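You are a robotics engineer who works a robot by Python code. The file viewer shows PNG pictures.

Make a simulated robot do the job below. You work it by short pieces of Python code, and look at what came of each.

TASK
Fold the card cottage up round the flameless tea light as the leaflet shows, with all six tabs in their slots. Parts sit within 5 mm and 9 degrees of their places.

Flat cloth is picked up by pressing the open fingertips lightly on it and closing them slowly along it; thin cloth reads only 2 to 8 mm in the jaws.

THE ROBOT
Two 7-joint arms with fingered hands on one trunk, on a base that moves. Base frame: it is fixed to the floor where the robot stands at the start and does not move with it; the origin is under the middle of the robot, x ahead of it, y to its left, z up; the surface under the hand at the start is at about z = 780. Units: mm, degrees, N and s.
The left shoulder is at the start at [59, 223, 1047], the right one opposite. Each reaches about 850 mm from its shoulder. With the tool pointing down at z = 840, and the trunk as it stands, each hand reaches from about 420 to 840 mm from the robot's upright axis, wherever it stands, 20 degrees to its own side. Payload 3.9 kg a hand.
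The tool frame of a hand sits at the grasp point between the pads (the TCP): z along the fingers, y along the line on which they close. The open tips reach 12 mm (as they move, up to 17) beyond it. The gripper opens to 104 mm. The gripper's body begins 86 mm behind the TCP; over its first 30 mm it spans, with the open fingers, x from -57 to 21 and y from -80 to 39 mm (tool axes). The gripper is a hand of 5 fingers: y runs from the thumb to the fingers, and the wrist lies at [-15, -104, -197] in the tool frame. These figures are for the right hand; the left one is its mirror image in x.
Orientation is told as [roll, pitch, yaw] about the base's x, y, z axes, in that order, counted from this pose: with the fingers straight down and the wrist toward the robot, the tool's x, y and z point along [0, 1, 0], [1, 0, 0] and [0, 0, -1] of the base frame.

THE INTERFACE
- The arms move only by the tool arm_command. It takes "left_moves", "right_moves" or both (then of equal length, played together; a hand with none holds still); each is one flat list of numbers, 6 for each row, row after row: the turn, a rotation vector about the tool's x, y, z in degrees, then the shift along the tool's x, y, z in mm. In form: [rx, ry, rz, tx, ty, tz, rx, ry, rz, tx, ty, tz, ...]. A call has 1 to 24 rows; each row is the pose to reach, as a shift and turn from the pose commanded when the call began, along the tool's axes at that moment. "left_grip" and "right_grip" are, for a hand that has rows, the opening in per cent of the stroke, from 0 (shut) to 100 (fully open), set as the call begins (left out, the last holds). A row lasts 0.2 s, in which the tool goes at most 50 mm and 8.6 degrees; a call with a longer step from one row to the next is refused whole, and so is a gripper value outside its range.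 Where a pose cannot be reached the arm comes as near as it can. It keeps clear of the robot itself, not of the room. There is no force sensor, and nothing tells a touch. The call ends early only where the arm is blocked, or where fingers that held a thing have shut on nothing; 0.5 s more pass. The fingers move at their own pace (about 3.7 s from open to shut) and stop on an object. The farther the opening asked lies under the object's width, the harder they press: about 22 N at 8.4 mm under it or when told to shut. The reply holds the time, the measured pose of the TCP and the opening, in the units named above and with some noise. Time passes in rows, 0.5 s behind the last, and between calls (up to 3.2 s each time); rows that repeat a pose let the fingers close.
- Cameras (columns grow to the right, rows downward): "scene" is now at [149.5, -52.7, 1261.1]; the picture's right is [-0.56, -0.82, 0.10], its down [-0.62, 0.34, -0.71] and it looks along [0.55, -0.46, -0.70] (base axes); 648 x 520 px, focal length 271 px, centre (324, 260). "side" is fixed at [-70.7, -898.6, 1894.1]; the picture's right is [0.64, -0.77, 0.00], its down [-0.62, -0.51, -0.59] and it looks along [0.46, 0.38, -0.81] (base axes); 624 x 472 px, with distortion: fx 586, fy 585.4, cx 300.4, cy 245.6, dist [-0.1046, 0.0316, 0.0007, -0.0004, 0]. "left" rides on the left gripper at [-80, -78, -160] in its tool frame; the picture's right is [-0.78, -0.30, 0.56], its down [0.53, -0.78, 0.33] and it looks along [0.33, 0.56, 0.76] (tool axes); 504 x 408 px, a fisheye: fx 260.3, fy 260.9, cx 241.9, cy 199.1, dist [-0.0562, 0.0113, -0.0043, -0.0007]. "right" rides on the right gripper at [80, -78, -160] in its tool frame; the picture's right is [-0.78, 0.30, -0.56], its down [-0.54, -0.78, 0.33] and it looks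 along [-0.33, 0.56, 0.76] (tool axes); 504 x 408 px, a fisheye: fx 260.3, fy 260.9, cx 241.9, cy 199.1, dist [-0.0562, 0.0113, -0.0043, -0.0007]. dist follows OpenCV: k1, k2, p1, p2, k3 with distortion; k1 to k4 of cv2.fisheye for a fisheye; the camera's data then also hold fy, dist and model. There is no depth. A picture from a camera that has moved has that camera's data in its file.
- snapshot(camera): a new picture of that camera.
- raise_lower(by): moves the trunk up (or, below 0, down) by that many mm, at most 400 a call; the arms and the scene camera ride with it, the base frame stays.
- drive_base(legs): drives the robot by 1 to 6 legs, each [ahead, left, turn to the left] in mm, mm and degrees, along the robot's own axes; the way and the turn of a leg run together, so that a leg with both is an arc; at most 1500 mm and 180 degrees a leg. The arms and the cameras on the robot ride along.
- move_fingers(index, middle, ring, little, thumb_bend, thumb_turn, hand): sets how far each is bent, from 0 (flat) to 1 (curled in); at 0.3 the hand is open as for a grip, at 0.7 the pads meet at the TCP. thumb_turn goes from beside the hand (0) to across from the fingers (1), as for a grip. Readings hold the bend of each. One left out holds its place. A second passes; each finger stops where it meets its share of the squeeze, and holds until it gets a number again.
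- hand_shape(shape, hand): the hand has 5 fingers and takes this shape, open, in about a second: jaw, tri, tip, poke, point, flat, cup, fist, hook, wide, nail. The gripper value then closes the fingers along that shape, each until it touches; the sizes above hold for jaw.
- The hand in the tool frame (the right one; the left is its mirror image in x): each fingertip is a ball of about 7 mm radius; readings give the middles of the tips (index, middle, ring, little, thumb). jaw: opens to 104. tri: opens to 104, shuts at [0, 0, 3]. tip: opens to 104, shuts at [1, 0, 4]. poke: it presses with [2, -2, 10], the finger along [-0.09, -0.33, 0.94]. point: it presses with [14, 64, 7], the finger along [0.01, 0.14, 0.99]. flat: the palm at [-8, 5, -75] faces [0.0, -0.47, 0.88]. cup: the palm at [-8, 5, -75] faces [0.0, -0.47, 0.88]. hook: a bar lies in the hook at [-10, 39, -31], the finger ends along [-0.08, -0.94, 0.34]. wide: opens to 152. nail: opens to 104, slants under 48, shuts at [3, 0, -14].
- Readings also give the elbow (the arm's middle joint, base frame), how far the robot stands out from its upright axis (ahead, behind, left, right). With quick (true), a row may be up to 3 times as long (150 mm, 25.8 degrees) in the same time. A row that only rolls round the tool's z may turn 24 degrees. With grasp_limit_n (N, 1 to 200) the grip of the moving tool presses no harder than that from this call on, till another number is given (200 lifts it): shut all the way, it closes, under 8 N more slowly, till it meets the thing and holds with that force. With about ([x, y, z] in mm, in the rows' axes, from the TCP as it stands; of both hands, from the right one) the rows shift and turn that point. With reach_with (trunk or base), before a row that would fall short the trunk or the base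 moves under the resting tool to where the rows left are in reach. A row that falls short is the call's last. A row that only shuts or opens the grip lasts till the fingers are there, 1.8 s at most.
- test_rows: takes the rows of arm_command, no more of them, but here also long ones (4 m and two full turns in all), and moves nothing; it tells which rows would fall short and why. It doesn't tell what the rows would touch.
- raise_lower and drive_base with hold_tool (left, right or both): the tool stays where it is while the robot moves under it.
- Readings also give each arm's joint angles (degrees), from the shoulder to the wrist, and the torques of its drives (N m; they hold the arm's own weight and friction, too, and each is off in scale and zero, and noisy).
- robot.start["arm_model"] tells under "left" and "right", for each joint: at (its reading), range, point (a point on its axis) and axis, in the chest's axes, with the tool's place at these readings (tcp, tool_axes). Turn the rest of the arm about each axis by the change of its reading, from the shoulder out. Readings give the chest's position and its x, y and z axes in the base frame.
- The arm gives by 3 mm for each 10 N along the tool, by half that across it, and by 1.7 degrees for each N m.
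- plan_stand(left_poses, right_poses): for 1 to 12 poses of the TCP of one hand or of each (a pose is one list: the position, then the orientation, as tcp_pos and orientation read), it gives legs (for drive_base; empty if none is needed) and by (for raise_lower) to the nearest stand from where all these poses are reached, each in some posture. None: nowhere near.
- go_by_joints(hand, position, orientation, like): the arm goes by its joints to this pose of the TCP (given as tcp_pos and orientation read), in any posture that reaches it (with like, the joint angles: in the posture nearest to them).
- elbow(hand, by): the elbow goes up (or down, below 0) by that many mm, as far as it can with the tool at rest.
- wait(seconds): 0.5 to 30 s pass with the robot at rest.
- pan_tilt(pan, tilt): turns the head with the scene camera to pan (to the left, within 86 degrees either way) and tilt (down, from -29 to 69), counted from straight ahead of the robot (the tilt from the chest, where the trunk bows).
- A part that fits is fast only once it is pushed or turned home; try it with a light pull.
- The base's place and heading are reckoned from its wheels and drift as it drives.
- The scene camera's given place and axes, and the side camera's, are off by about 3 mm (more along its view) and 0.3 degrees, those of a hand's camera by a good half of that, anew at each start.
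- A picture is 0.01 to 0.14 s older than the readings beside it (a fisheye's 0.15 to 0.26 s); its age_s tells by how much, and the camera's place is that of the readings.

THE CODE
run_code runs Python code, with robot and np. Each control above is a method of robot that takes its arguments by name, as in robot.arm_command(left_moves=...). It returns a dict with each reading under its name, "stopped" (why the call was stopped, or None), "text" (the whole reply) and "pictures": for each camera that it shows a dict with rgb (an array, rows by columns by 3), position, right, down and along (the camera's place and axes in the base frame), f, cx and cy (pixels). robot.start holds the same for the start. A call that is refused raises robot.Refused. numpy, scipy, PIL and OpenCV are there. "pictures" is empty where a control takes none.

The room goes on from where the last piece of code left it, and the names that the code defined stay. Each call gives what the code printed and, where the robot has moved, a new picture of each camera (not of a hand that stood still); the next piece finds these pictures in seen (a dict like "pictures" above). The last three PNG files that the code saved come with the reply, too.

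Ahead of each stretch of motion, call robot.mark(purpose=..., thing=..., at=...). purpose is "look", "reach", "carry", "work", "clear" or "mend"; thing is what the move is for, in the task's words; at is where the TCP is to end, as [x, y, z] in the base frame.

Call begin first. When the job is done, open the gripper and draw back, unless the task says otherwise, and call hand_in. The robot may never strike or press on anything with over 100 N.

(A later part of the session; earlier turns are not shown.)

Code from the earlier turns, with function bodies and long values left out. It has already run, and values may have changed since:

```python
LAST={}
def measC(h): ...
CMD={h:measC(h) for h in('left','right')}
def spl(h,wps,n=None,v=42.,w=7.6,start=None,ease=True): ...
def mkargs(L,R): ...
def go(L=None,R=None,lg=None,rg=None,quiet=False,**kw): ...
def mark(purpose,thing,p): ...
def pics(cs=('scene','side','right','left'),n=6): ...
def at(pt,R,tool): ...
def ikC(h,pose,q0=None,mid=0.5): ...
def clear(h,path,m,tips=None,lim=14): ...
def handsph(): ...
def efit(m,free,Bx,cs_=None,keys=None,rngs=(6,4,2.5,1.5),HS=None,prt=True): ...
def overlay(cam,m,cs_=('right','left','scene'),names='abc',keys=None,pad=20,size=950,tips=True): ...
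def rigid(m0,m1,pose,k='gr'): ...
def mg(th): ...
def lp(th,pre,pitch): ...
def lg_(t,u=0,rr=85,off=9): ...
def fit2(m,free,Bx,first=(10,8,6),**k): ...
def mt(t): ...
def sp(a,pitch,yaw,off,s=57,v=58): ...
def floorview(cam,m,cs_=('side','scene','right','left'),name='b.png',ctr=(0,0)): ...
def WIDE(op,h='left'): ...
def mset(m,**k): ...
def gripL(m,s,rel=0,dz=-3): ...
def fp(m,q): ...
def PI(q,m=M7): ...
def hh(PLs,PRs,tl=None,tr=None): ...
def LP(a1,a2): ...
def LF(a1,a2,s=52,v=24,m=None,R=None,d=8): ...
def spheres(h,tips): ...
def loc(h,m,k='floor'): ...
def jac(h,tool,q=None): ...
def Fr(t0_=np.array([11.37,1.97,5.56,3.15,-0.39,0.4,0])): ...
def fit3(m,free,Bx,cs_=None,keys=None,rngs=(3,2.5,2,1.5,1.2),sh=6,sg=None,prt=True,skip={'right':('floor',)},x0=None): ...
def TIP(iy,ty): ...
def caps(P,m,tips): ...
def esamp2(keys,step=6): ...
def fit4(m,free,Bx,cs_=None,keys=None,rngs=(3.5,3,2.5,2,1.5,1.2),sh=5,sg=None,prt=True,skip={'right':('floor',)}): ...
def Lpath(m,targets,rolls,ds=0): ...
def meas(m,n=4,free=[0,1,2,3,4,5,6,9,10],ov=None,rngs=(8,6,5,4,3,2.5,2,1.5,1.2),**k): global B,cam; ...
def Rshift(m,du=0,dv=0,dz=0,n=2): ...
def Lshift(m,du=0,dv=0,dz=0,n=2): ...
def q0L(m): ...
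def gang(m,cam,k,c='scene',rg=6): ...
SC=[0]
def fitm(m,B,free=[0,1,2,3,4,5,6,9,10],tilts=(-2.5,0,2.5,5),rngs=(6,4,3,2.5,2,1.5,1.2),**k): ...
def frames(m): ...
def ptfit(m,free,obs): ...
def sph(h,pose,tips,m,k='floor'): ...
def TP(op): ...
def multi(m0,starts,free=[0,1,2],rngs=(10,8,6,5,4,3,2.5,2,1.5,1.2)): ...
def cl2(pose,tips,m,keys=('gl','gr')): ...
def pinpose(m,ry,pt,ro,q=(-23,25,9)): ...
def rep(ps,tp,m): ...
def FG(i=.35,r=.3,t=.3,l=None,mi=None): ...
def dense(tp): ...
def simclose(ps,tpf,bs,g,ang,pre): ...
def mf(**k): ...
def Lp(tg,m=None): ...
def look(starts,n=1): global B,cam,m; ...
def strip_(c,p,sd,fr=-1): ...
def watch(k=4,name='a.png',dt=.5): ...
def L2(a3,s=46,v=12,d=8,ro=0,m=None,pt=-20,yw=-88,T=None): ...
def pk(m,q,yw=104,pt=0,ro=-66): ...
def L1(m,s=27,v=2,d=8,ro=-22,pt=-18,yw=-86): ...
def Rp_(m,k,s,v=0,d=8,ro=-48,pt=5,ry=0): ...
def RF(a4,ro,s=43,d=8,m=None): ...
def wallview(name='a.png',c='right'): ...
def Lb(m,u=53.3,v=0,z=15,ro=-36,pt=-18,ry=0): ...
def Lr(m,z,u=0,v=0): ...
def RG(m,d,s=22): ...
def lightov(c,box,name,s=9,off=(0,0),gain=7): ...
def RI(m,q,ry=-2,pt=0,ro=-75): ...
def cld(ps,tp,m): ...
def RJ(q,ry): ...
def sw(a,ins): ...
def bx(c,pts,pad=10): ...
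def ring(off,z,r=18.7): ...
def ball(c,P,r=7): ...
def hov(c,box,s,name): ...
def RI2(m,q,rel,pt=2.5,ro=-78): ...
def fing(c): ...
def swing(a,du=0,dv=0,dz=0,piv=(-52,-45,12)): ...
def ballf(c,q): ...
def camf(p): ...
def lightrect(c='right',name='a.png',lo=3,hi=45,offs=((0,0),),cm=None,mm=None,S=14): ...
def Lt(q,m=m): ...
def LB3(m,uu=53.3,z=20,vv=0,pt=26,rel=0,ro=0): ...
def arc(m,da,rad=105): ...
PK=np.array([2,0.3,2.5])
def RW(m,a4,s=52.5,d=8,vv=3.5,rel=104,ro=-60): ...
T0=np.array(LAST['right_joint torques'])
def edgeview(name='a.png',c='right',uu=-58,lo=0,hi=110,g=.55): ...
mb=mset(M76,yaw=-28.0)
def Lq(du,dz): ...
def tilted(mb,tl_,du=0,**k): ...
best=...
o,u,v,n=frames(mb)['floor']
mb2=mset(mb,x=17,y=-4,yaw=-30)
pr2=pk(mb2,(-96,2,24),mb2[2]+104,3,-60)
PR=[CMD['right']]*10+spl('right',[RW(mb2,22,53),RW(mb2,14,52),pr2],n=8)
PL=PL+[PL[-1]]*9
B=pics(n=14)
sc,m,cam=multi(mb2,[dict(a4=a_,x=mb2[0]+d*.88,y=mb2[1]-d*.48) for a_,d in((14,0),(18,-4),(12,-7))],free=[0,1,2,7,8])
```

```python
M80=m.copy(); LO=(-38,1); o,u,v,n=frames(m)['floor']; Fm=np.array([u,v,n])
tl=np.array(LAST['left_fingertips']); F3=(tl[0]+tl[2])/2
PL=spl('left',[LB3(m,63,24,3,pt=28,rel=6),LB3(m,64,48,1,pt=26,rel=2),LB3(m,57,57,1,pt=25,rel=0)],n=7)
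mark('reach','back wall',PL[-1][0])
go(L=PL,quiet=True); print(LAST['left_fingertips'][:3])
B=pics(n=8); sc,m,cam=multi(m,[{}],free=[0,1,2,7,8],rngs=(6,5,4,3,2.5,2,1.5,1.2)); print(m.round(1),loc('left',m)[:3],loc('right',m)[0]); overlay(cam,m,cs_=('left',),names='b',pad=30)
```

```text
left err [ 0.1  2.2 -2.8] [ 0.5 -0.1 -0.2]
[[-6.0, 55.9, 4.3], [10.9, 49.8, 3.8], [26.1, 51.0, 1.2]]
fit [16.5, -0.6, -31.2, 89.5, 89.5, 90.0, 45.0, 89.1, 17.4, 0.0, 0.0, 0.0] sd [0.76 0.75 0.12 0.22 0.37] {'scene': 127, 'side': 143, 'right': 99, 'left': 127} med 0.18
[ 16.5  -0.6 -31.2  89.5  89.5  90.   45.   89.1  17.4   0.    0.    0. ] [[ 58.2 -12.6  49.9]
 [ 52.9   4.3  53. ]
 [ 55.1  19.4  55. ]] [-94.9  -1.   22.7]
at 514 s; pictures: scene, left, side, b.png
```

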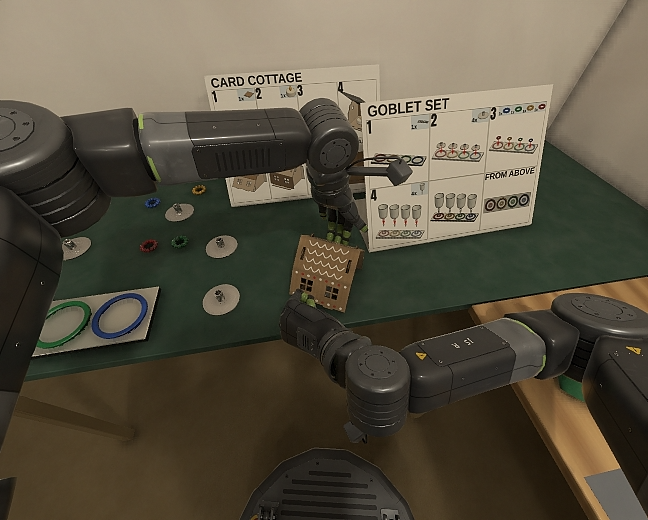

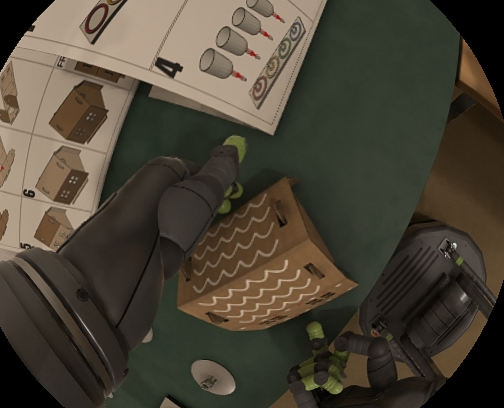

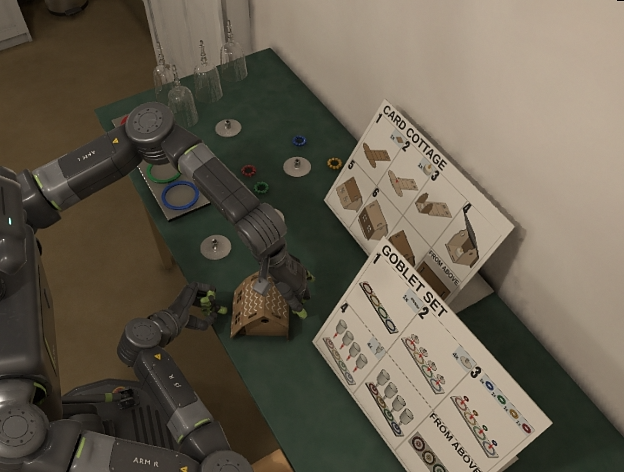

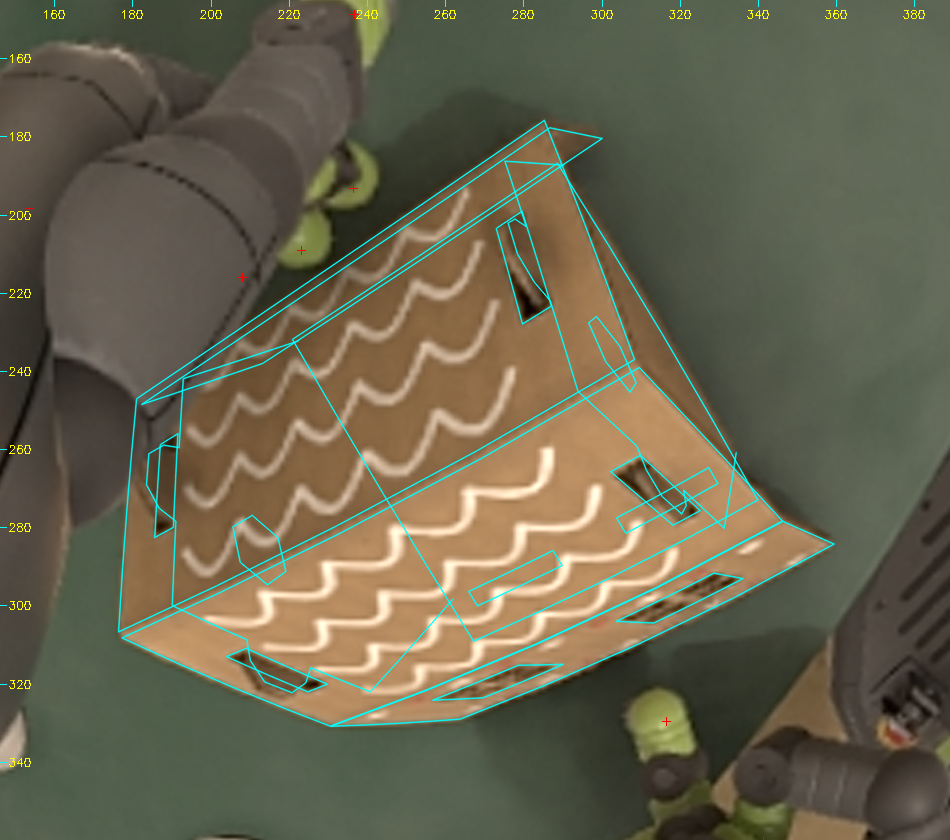

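```python
M81=m.copy(); o,u,v,n=frames(m)['floor']; Fm=np.array([u,v,n])
def sh(p,du=0,dv=0,dz=0): return (p[0]+du*u+dv*v+np.array([0,0,dz]),p[1])
e_=RW(m,33,54,vv=2.5)
PR=spl('right',[RW(m,17.4,54,12,vv=2.5),RW(m,24,54,vv=2.5),e_],n=6,ease=False); PR+=spl('right',[sh(e_,12,0,1.5)],n=5,start=e_)
l0=CMD['left']; PL=spl('left',[sh(l0,-2,0,0)],n=2)+[sh(l0,-2,0,-.4*k) for k in(1,2,3,4)]+[sh(l0,-2-1.6*k,0,-1.6-.9*k) for k in(1,2,3,4,5)]
mark('work','front wall',PR[-1][0])
go(L=PL,R=PR,quiet=True); print(LAST['right_fingertips'][0],LAST['left_fingertips'][:3],Fr(T0))
def chk(sts,n=14,free=[0,1,2,7,8,9]):
    global B,m,cam
    B=pics(n=n); best=None
    for s_ in sts:
        s_=dict(s_); d=s_.pop('d',0); uu=frames(mset(m,tilt=0))['floor'][1]
        mm,cc=fit4(mset(m,x=m[0]+d*uu[0],y=m[1]+d*uu[1],**s_),free,B,rngs=(7,5,4,3,2.5,2,1.5,1.2),prt=False)
        if best is None or SC[0]>best[0]: best=(SC[0],mm,cc)
    sc,m,cam=best; print(round(sc),m.round(1),'\n',loc('left',m)[:3].tolist(),loc('right',m)[0])
chk([dict(a4=34,d=d,tilt=tl_) for d in(2,5) for tl_ in(0.3,3)]+[dict(a4=44,d=0)])
edgeview(); overlay(cam,m,cs_=('left','right'),names='bc',pad=30)
```

```text
left err [ 4.6 -0.9  2.8] [-0.3 -1.1 -0.2]
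right err [-5.4  6.2 -0.1] [ 0.3 -0.1  0.7]
[1.6, 0.1, 2.5] [[-5.9, 59.1, 0.9], [9.6, 57.1, 3.1], [26.5, 54.8, 0.0]] [-8.   3.4 -0.9]
277 [ 22.8  -2.8 -31.1  89.5  89.5  90.   45.   89.5  33.9   0.3   0.    0. ] 
 [[52.3, -14.4, 51.7], [49.6, 1.1, 50.6], [48.8, 18.0, 54.4]] [-68.1   3.7  12.1]
at 517 s; pictures: scene, right, left, side, a.png, b.png, c.png
```

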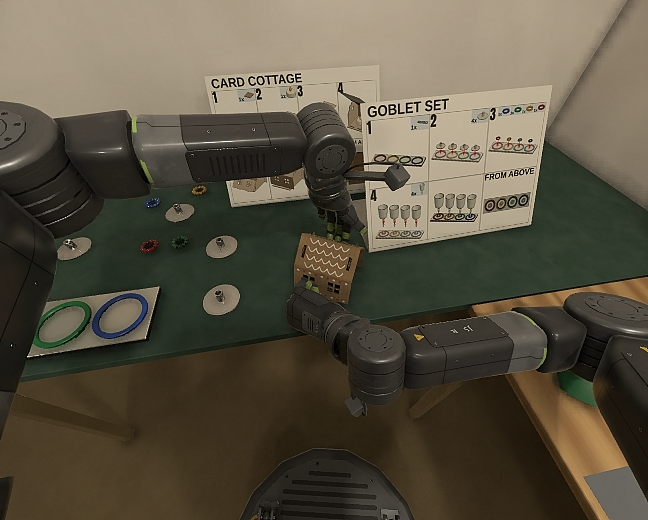

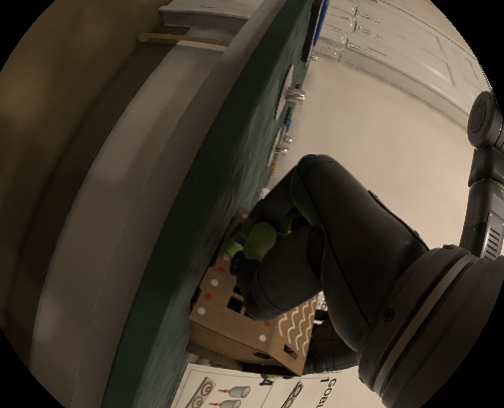

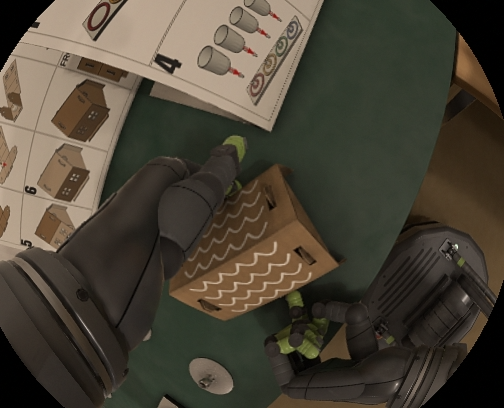

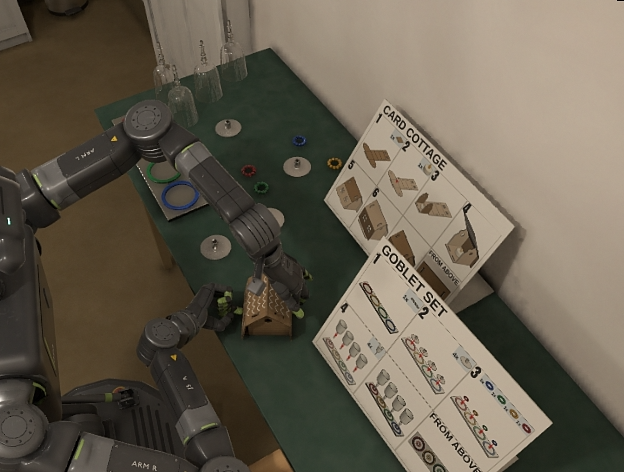

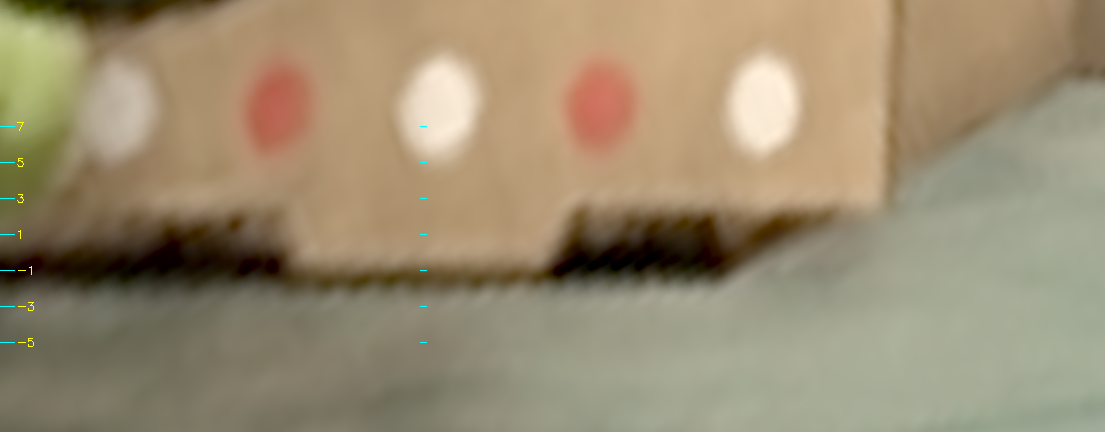

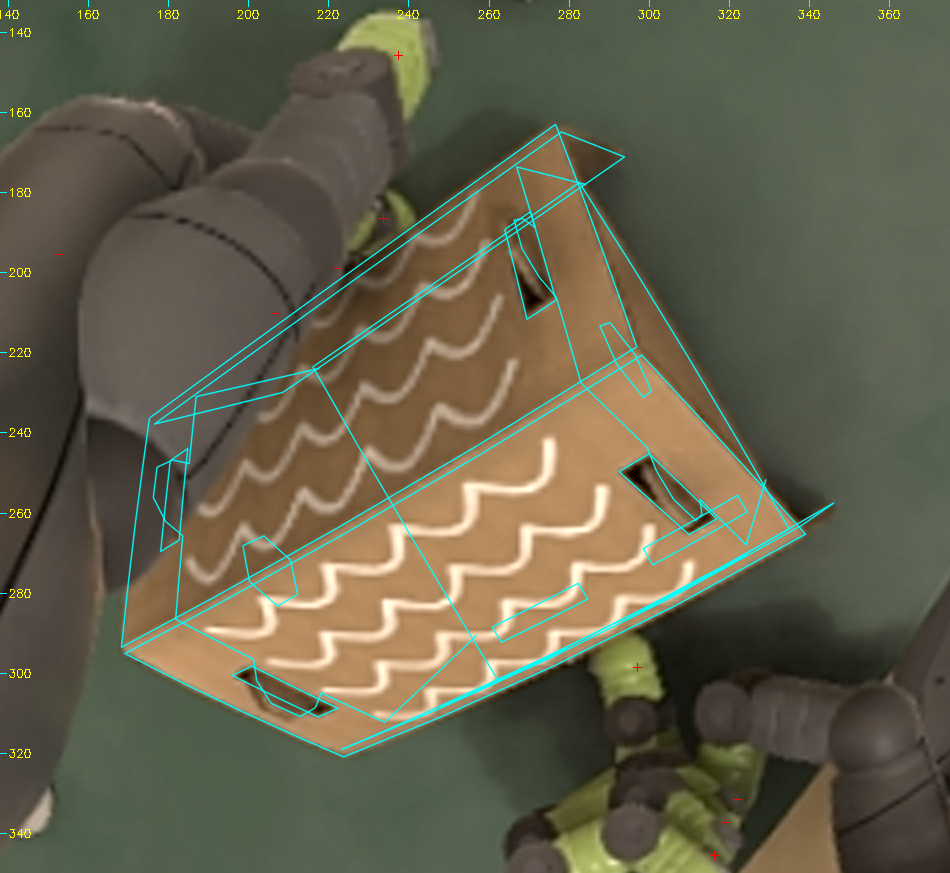

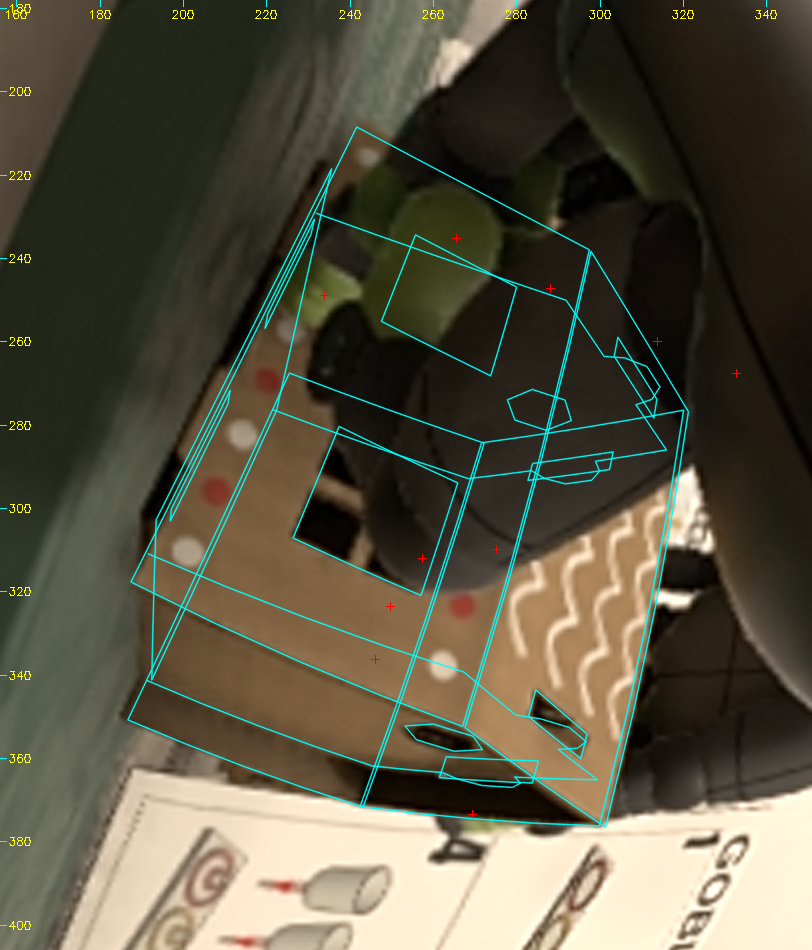

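```python
M82=m.copy()
P=Rshift(m,4,0,9,6); mark('work','front wall',P[-1][0])
go(R=P,quiet=True); print(LAST['right_fingertips'][0],LAST['left_fingertips'][:3],Fr(T0))
chk([dict(a4=34,d=d,tilt=tl_) for d in(0,3) for tl_ in(-0.3,-2)]+[dict(a4=44,d=-4,tilt=0)])
edgeview(); overlay(cam,m,cs_=('left','right'),names='bc',pad=30)
```

```text
right err [-4.7  6.5 -2.6] [0.4 0.1 0.6]
[3.1, -1.8, 1.6] [[-5.9, 57.6, 2.9], [9.8, 57.4, 3.2], [28.1, 55.5, 0.4]] [-7.6  4.9 -2.3]
270 [ 24.6  -5.1 -30.7  89.5  89.5  90.   45.   87.3  32.8   0.3   0.    0. ] 
 [[48.3, -13.1, 48.9], [48.2, 2.6, 48.8], [47.7, 20.9, 52.2]] [-67.4   3.4  17.9]
at 518 s; pictures: scene, right, side, a.png, b.png, c.png
```

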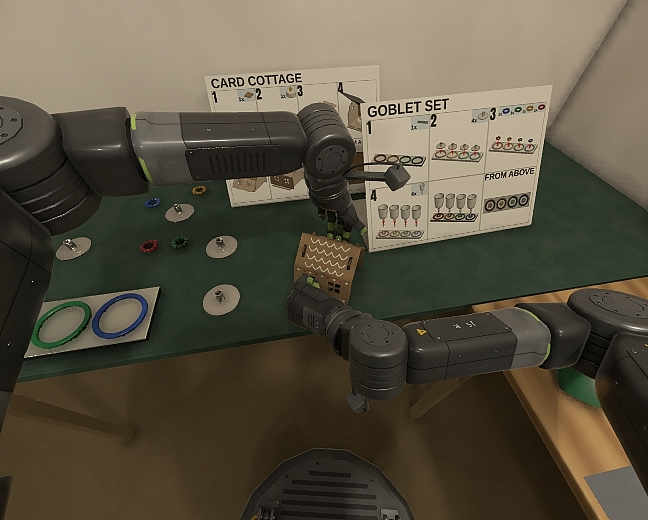

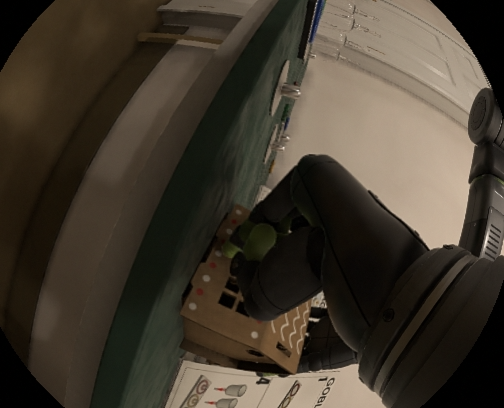

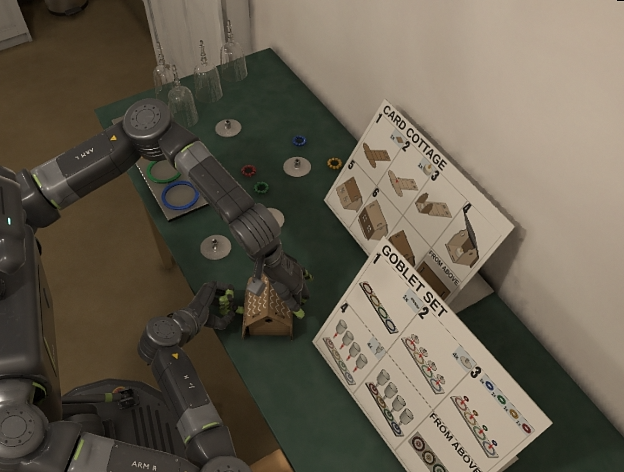

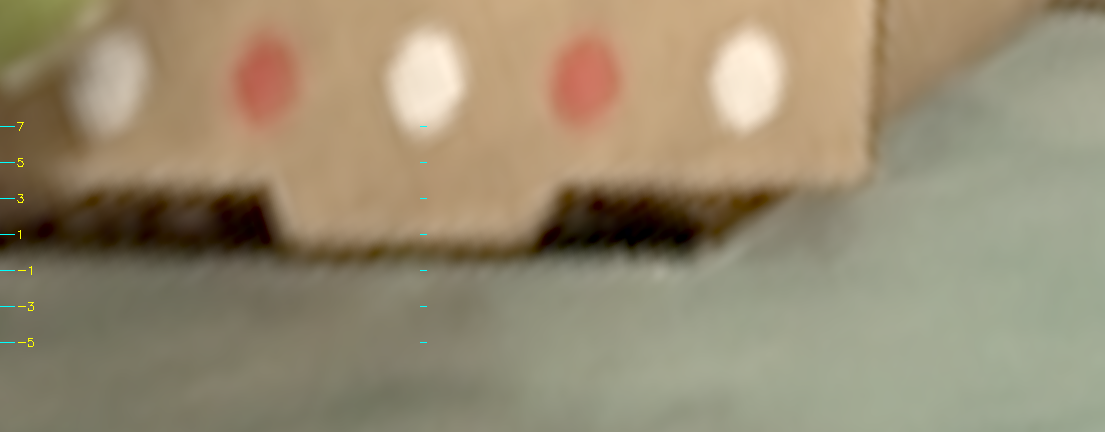

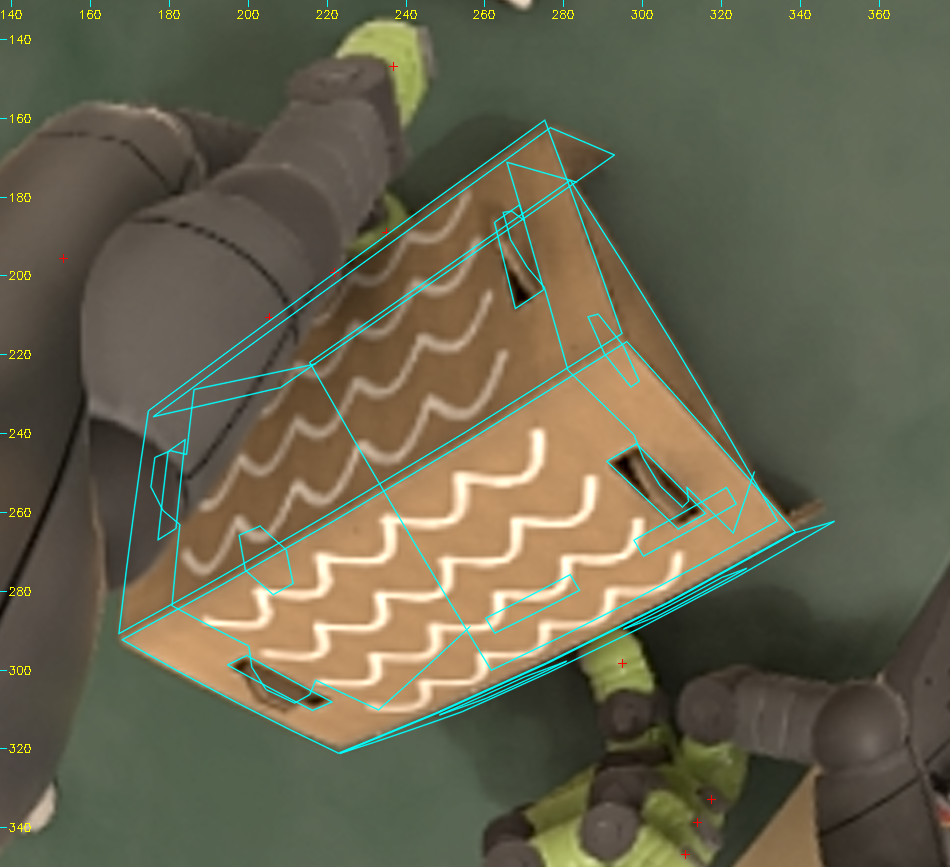

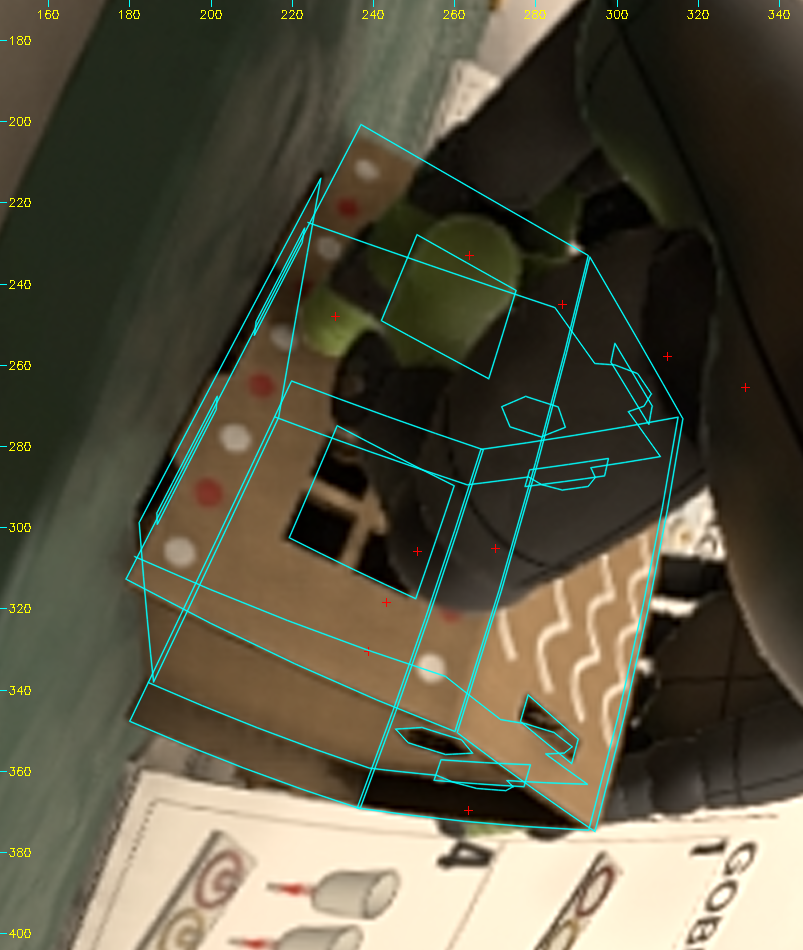

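```python
M83=m.copy(); mb=mset(M82,x=23.5,y=-4.2,yaw=-30.9,tilt=0,a3=89.3); o,u,v,n=frames(mb)['floor']; Fm=np.array([u,v,n])
for uu in(-120,-130,-140,-150):
    for rel in(96,104):
        p=pk(mb,(uu,3,23),mb[2]+rel,3,-60); qq,e,el=ikC('right',p); print(uu,rel,qq.round(0),round(e,1),el[3].round(0))
ps_=pk(mb,(-135,3,24),mb[2]+100,3,-60)
PR=spl('right',[RW(mb,30,47,vv=3),RW(mb,17,46,10,vv=3)],n=7,ease=False); PR+=spl('right',[ps_],n=7,start=PR[-1])
l0=CMD['left']; l1=sh(l0,15,0,4)
PL=spl('left',[l1],n=6); PL+=[sh(l1,3,0,0)]; PL+=spl('left',[LB3(mb,64,52,0,pt=26,rel=-1),LB3(mb,63,34,-1,pt=29,rel=-2),LB3(mb,58,28,-2,pt=30,rel=-2)],n=7,start=PL[-1])
print(robot.test_rows(**mkargs(PL,PR))['text'][:200])
mark('reach','front wall',ps_[0])
go(L=PL,R=PR,quiet=True,grasp_limit_n=200); print(LAST['right_fingertips'][0],LAST['left_fingertips'][:4],Fr(T0),LAST['right_joint angles'])
m=mb.copy(); chk([dict(a4=19,d=d) for d in(-3,0,3)],free=[0,1,2,7,8]); lightrect(); overlay(cam,m,cs_=('left',),names='b',pad=30)
```

```text
-120 96 [ 68.  15. -93. 131.  -6. -92.   5.] 0.0 [-225. -255.   93.]
-120 104 [ 70.  20. -94. 134.  -3. -81.   3.] 0.0 [-232. -285.  108.]
-130 96 [ 67.  14. -94. 132.  -7. -94.   4.] 0.0 [-225. -248.   87.]
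-130 104 [ 69.  19. -95. 134.  -4. -83.   3.] 0.0 [-231. -278.  103.]
-140 96 [ 66.  12. -94. 132.  -8. -95.   4.] 0.0 [-226. -240.   82.]
-140 104 [ 68.  18. -95. 135.  -5. -86.   3.] 0.0 [-230. -271.   97.]
-150 96 [ 65.  11. -95. 133.  -9. -97.   4.] 0.0 [-227. -232.   76.]
-150 104 [ 67.  16. -96. 136.  -6. -88.   2.] 0.0 [-230. -263.   92.]
every row is in reach
left fingertips at the last pose, as now bent (base frame): [[401.0, -509.0, 802.0], [414.0, -500.0, 802.0], [428.0, -489.0, 806.0], [471.0, -501.0, 827.0], [386.0, -542.0, 842.0
left err [-0.9  0.  -1.4] [ 0.3 -0.1 -0.2]
right err [-0.1  2.5 -1.7] [ 0.4 -0.1  0.3]
[2.4, -0.1, 3.8] [[-5.9, 57.6, 2.9], [11.0, 49.7, 3.6], [28.2, 48.1, 0.7], [54.1, 75.0, -34.6]] [ 3.6 -0.4 -1.9] [70.0, 15.4, -96.5, 133.6, -5.3, -89.6, 6.1]
407 [ 25.   -3.1 -33.6  89.5  89.5  90.   45.   89.4  17.5   0.    0.    0. ] 
 [[60.8, -17.4, 22.6], [53.4, -0.5, 26.0], [53.4, 16.7, 29.4]] [-136.    -3.2   21.3]
cam [-294. -119.   40.] right axis (u,v) [ 0.38 -0.93]
at 522 s; pictures: scene, right, left, side, a.png, b.png
```

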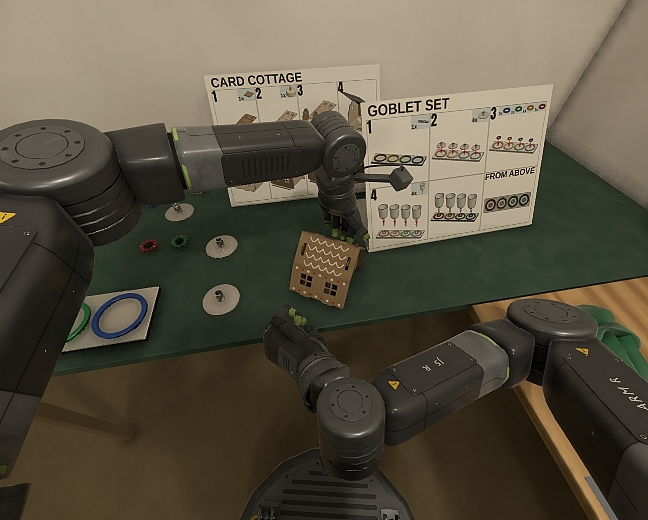

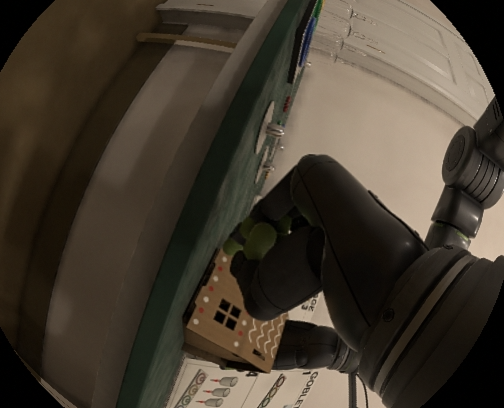

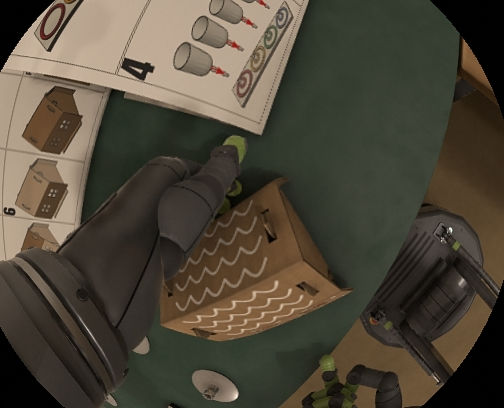

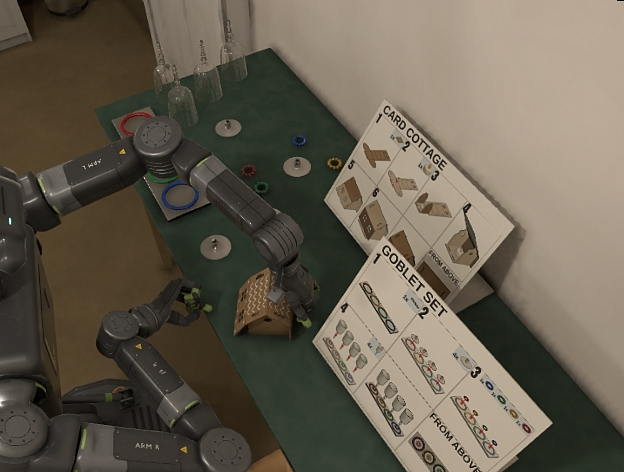

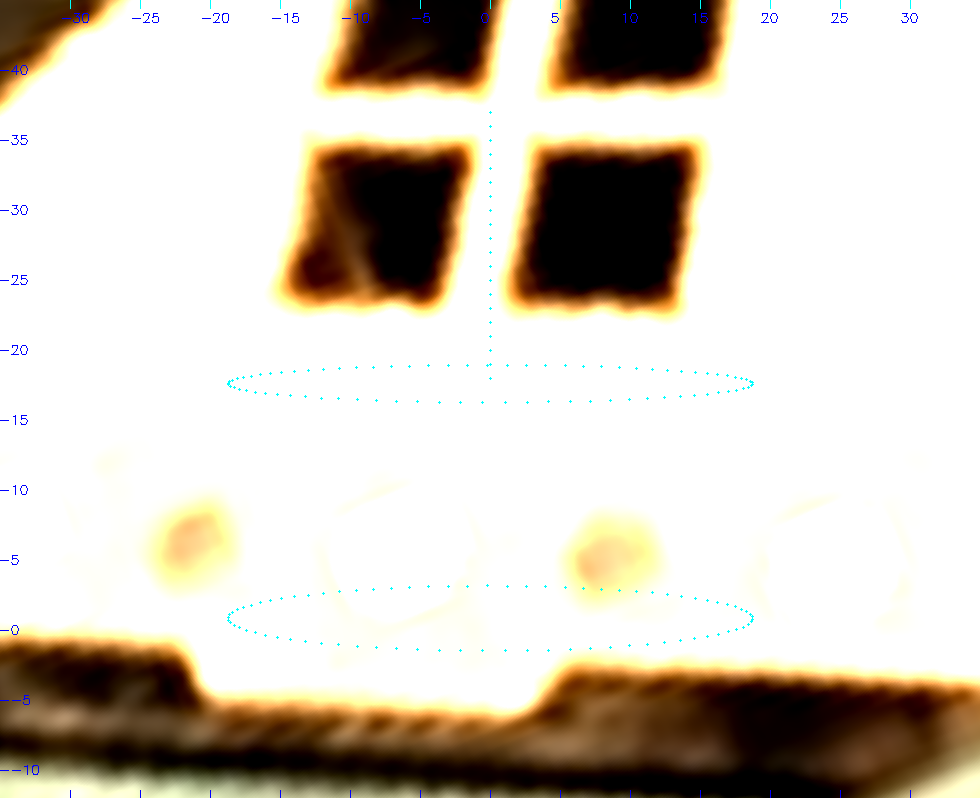

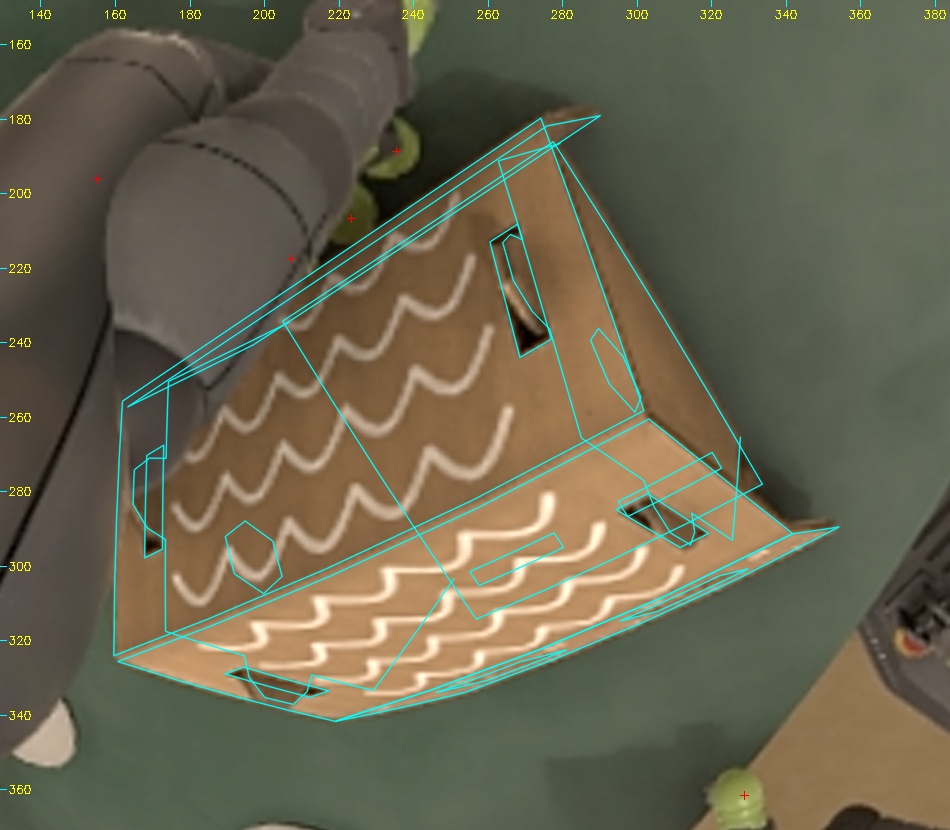

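```python
M84=m.copy(); o,u,v,n=frames(m)['floor']; Fm=np.array([u,v,n]); RR_=CMD['right'][1]
def Rt(q): return at(fp(m,q),RR_,PK)
P=[Rt((-8,8,23)),Rt((-34,5,23))]
mark('work','front wall',P[-1][0])
go(R=P,quiet=True,quick=True); print(LAST['right_fingertips'][0],LAST['left_fingertips'][:3],Fr(T0))
chk([dict(a4=a_,d=d,tilt=tl_) for a_,d in((45,6),(45,11),(45,16),(34,16),(34,21)) for tl_ in(.3,4)])
edgeview(); overlay(cam,m,cs_=('left','right'),names='bc',pad=30)
```

```text
right err [-4.9  8.1  1.4] [0.8 0.1 1.2]
[2.5, 4.3, 4.6] [[-5.9, 56.9, 2.5], [10.6, 58.9, 2.9], [26.9, 59.3, -0.5]] [-11.3   7.2  -0.8]
226 [ 43.3 -11.6 -41.6  89.5  89.5  90.   45.   91.3  30.4  -0.8   0.    0. ] 
 [[49.5, -15.6, 28.8], [48.7, 1.0, 27.5], [48.4, 17.4, 30.3]] [-63.1   1.4  22.7]
at 523 s; pictures: scene, right, left, side, a.png, b.png, c.png
```

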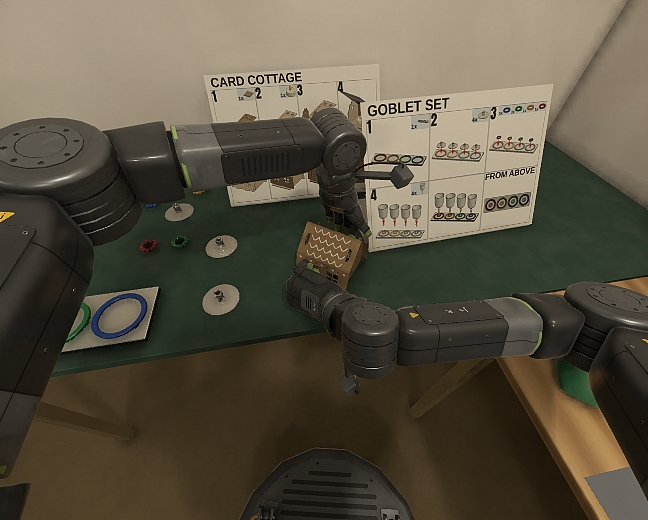

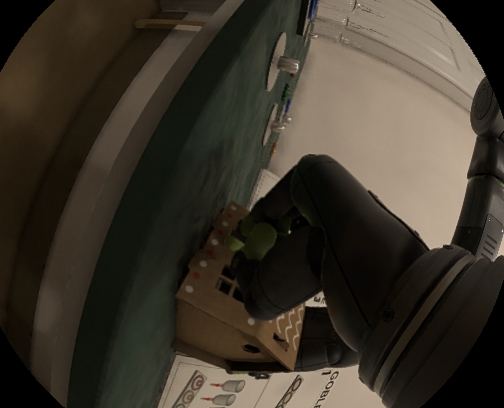

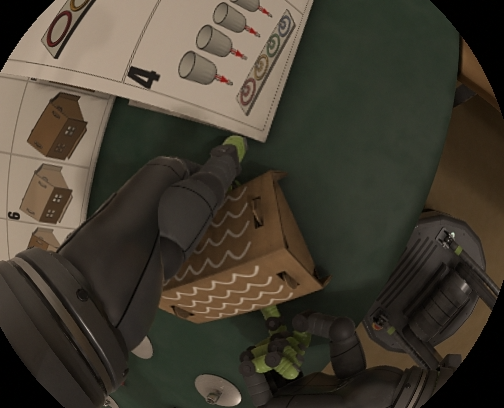

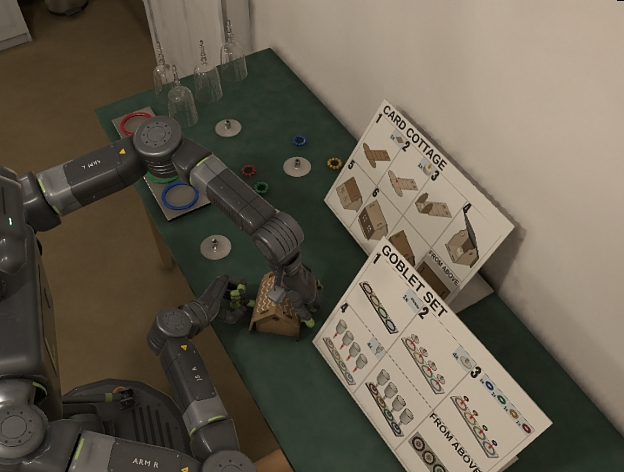

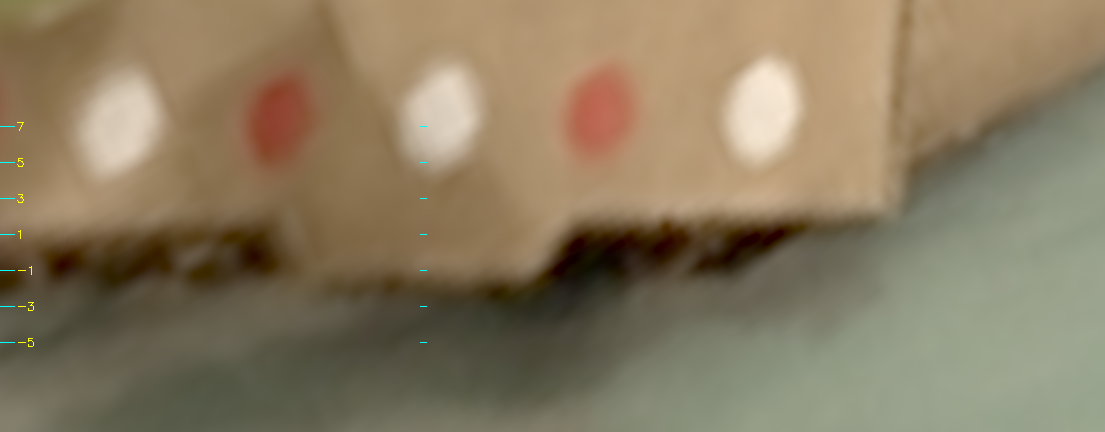

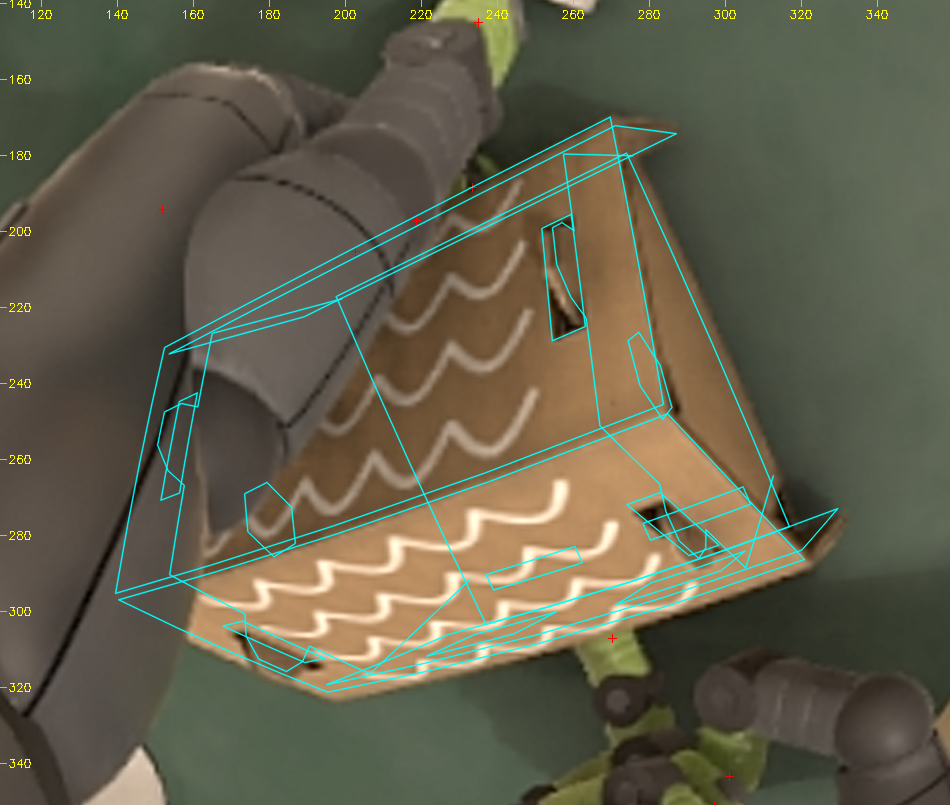

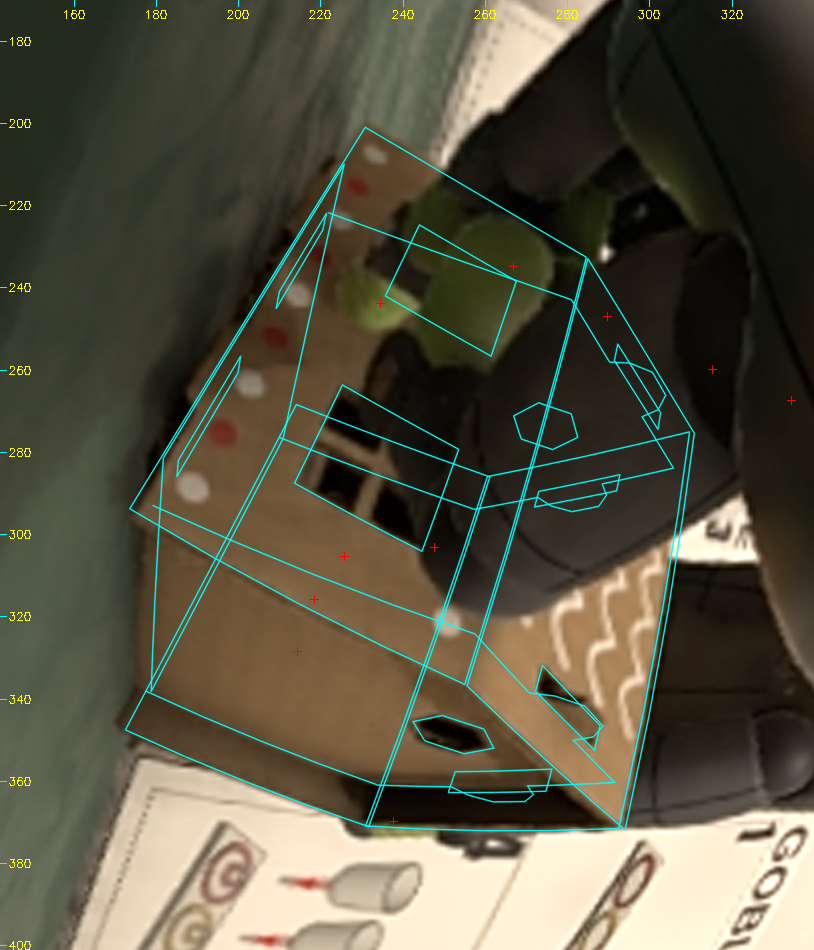

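```python
M85=m.copy(); mb=mset(M84,x=28,y=-4,yaw=-38); o,u,v,n=frames(mb)['floor']; Fm=np.array([u,v,n])
pe=pk(mb,(-100,0,40),mb[2]+104,3,-60)
PR=spl('right',[at(fp(M84,(-60,5,23)),RR_,PK),at(fp(M84,(-80,5,27)),RR_,PK)],n=8,ease=False); PR+=spl('right',[pe],n=3,start=PR[-1])
mark('clear','front wall',pe[0])
go(R=PR,quiet=True); print(LAST['right_fingertips'][0],LAST['left_fingertips'][:4],Fr(T0))
m=mb.copy(); chk([dict(a4=17,d=d,yaw=y_) for d in(-3,2) for y_ in(-35,-39,-43)],free=[0,1,2,7,8],n=20); lightrect(); overlay(cam,m,cs_=('left','right'),names='bc',pad=30)
```

```text
right err [-0.1  0.9 -1.9] [0.3 0.1 0.2]
[3.3, -2.4, 2.1] [[-6.5, 54.2, 3.8], [10.6, 50.7, 4.4], [28.3, 49.8, 1.3], [54.6, 75.9, -35.8]] [ 1.7 -0.9 -1.2]
399 [ 25.8  -5.3 -33.1  89.5  89.5  90.   45.   91.   16.9   0.    0.    0. ] 
 [[54.8, -16.4, 22.3], [51.5, 0.7, 23.6], [52.3, 18.4, 26.8]] [-99.6   8.8  37.3]
cam [-264.  -91.   57.] right axis (u,v) [ 0.33 -0.94]
at 525 s; pictures: scene, right, left, side, a.png, b.png, c.png
```

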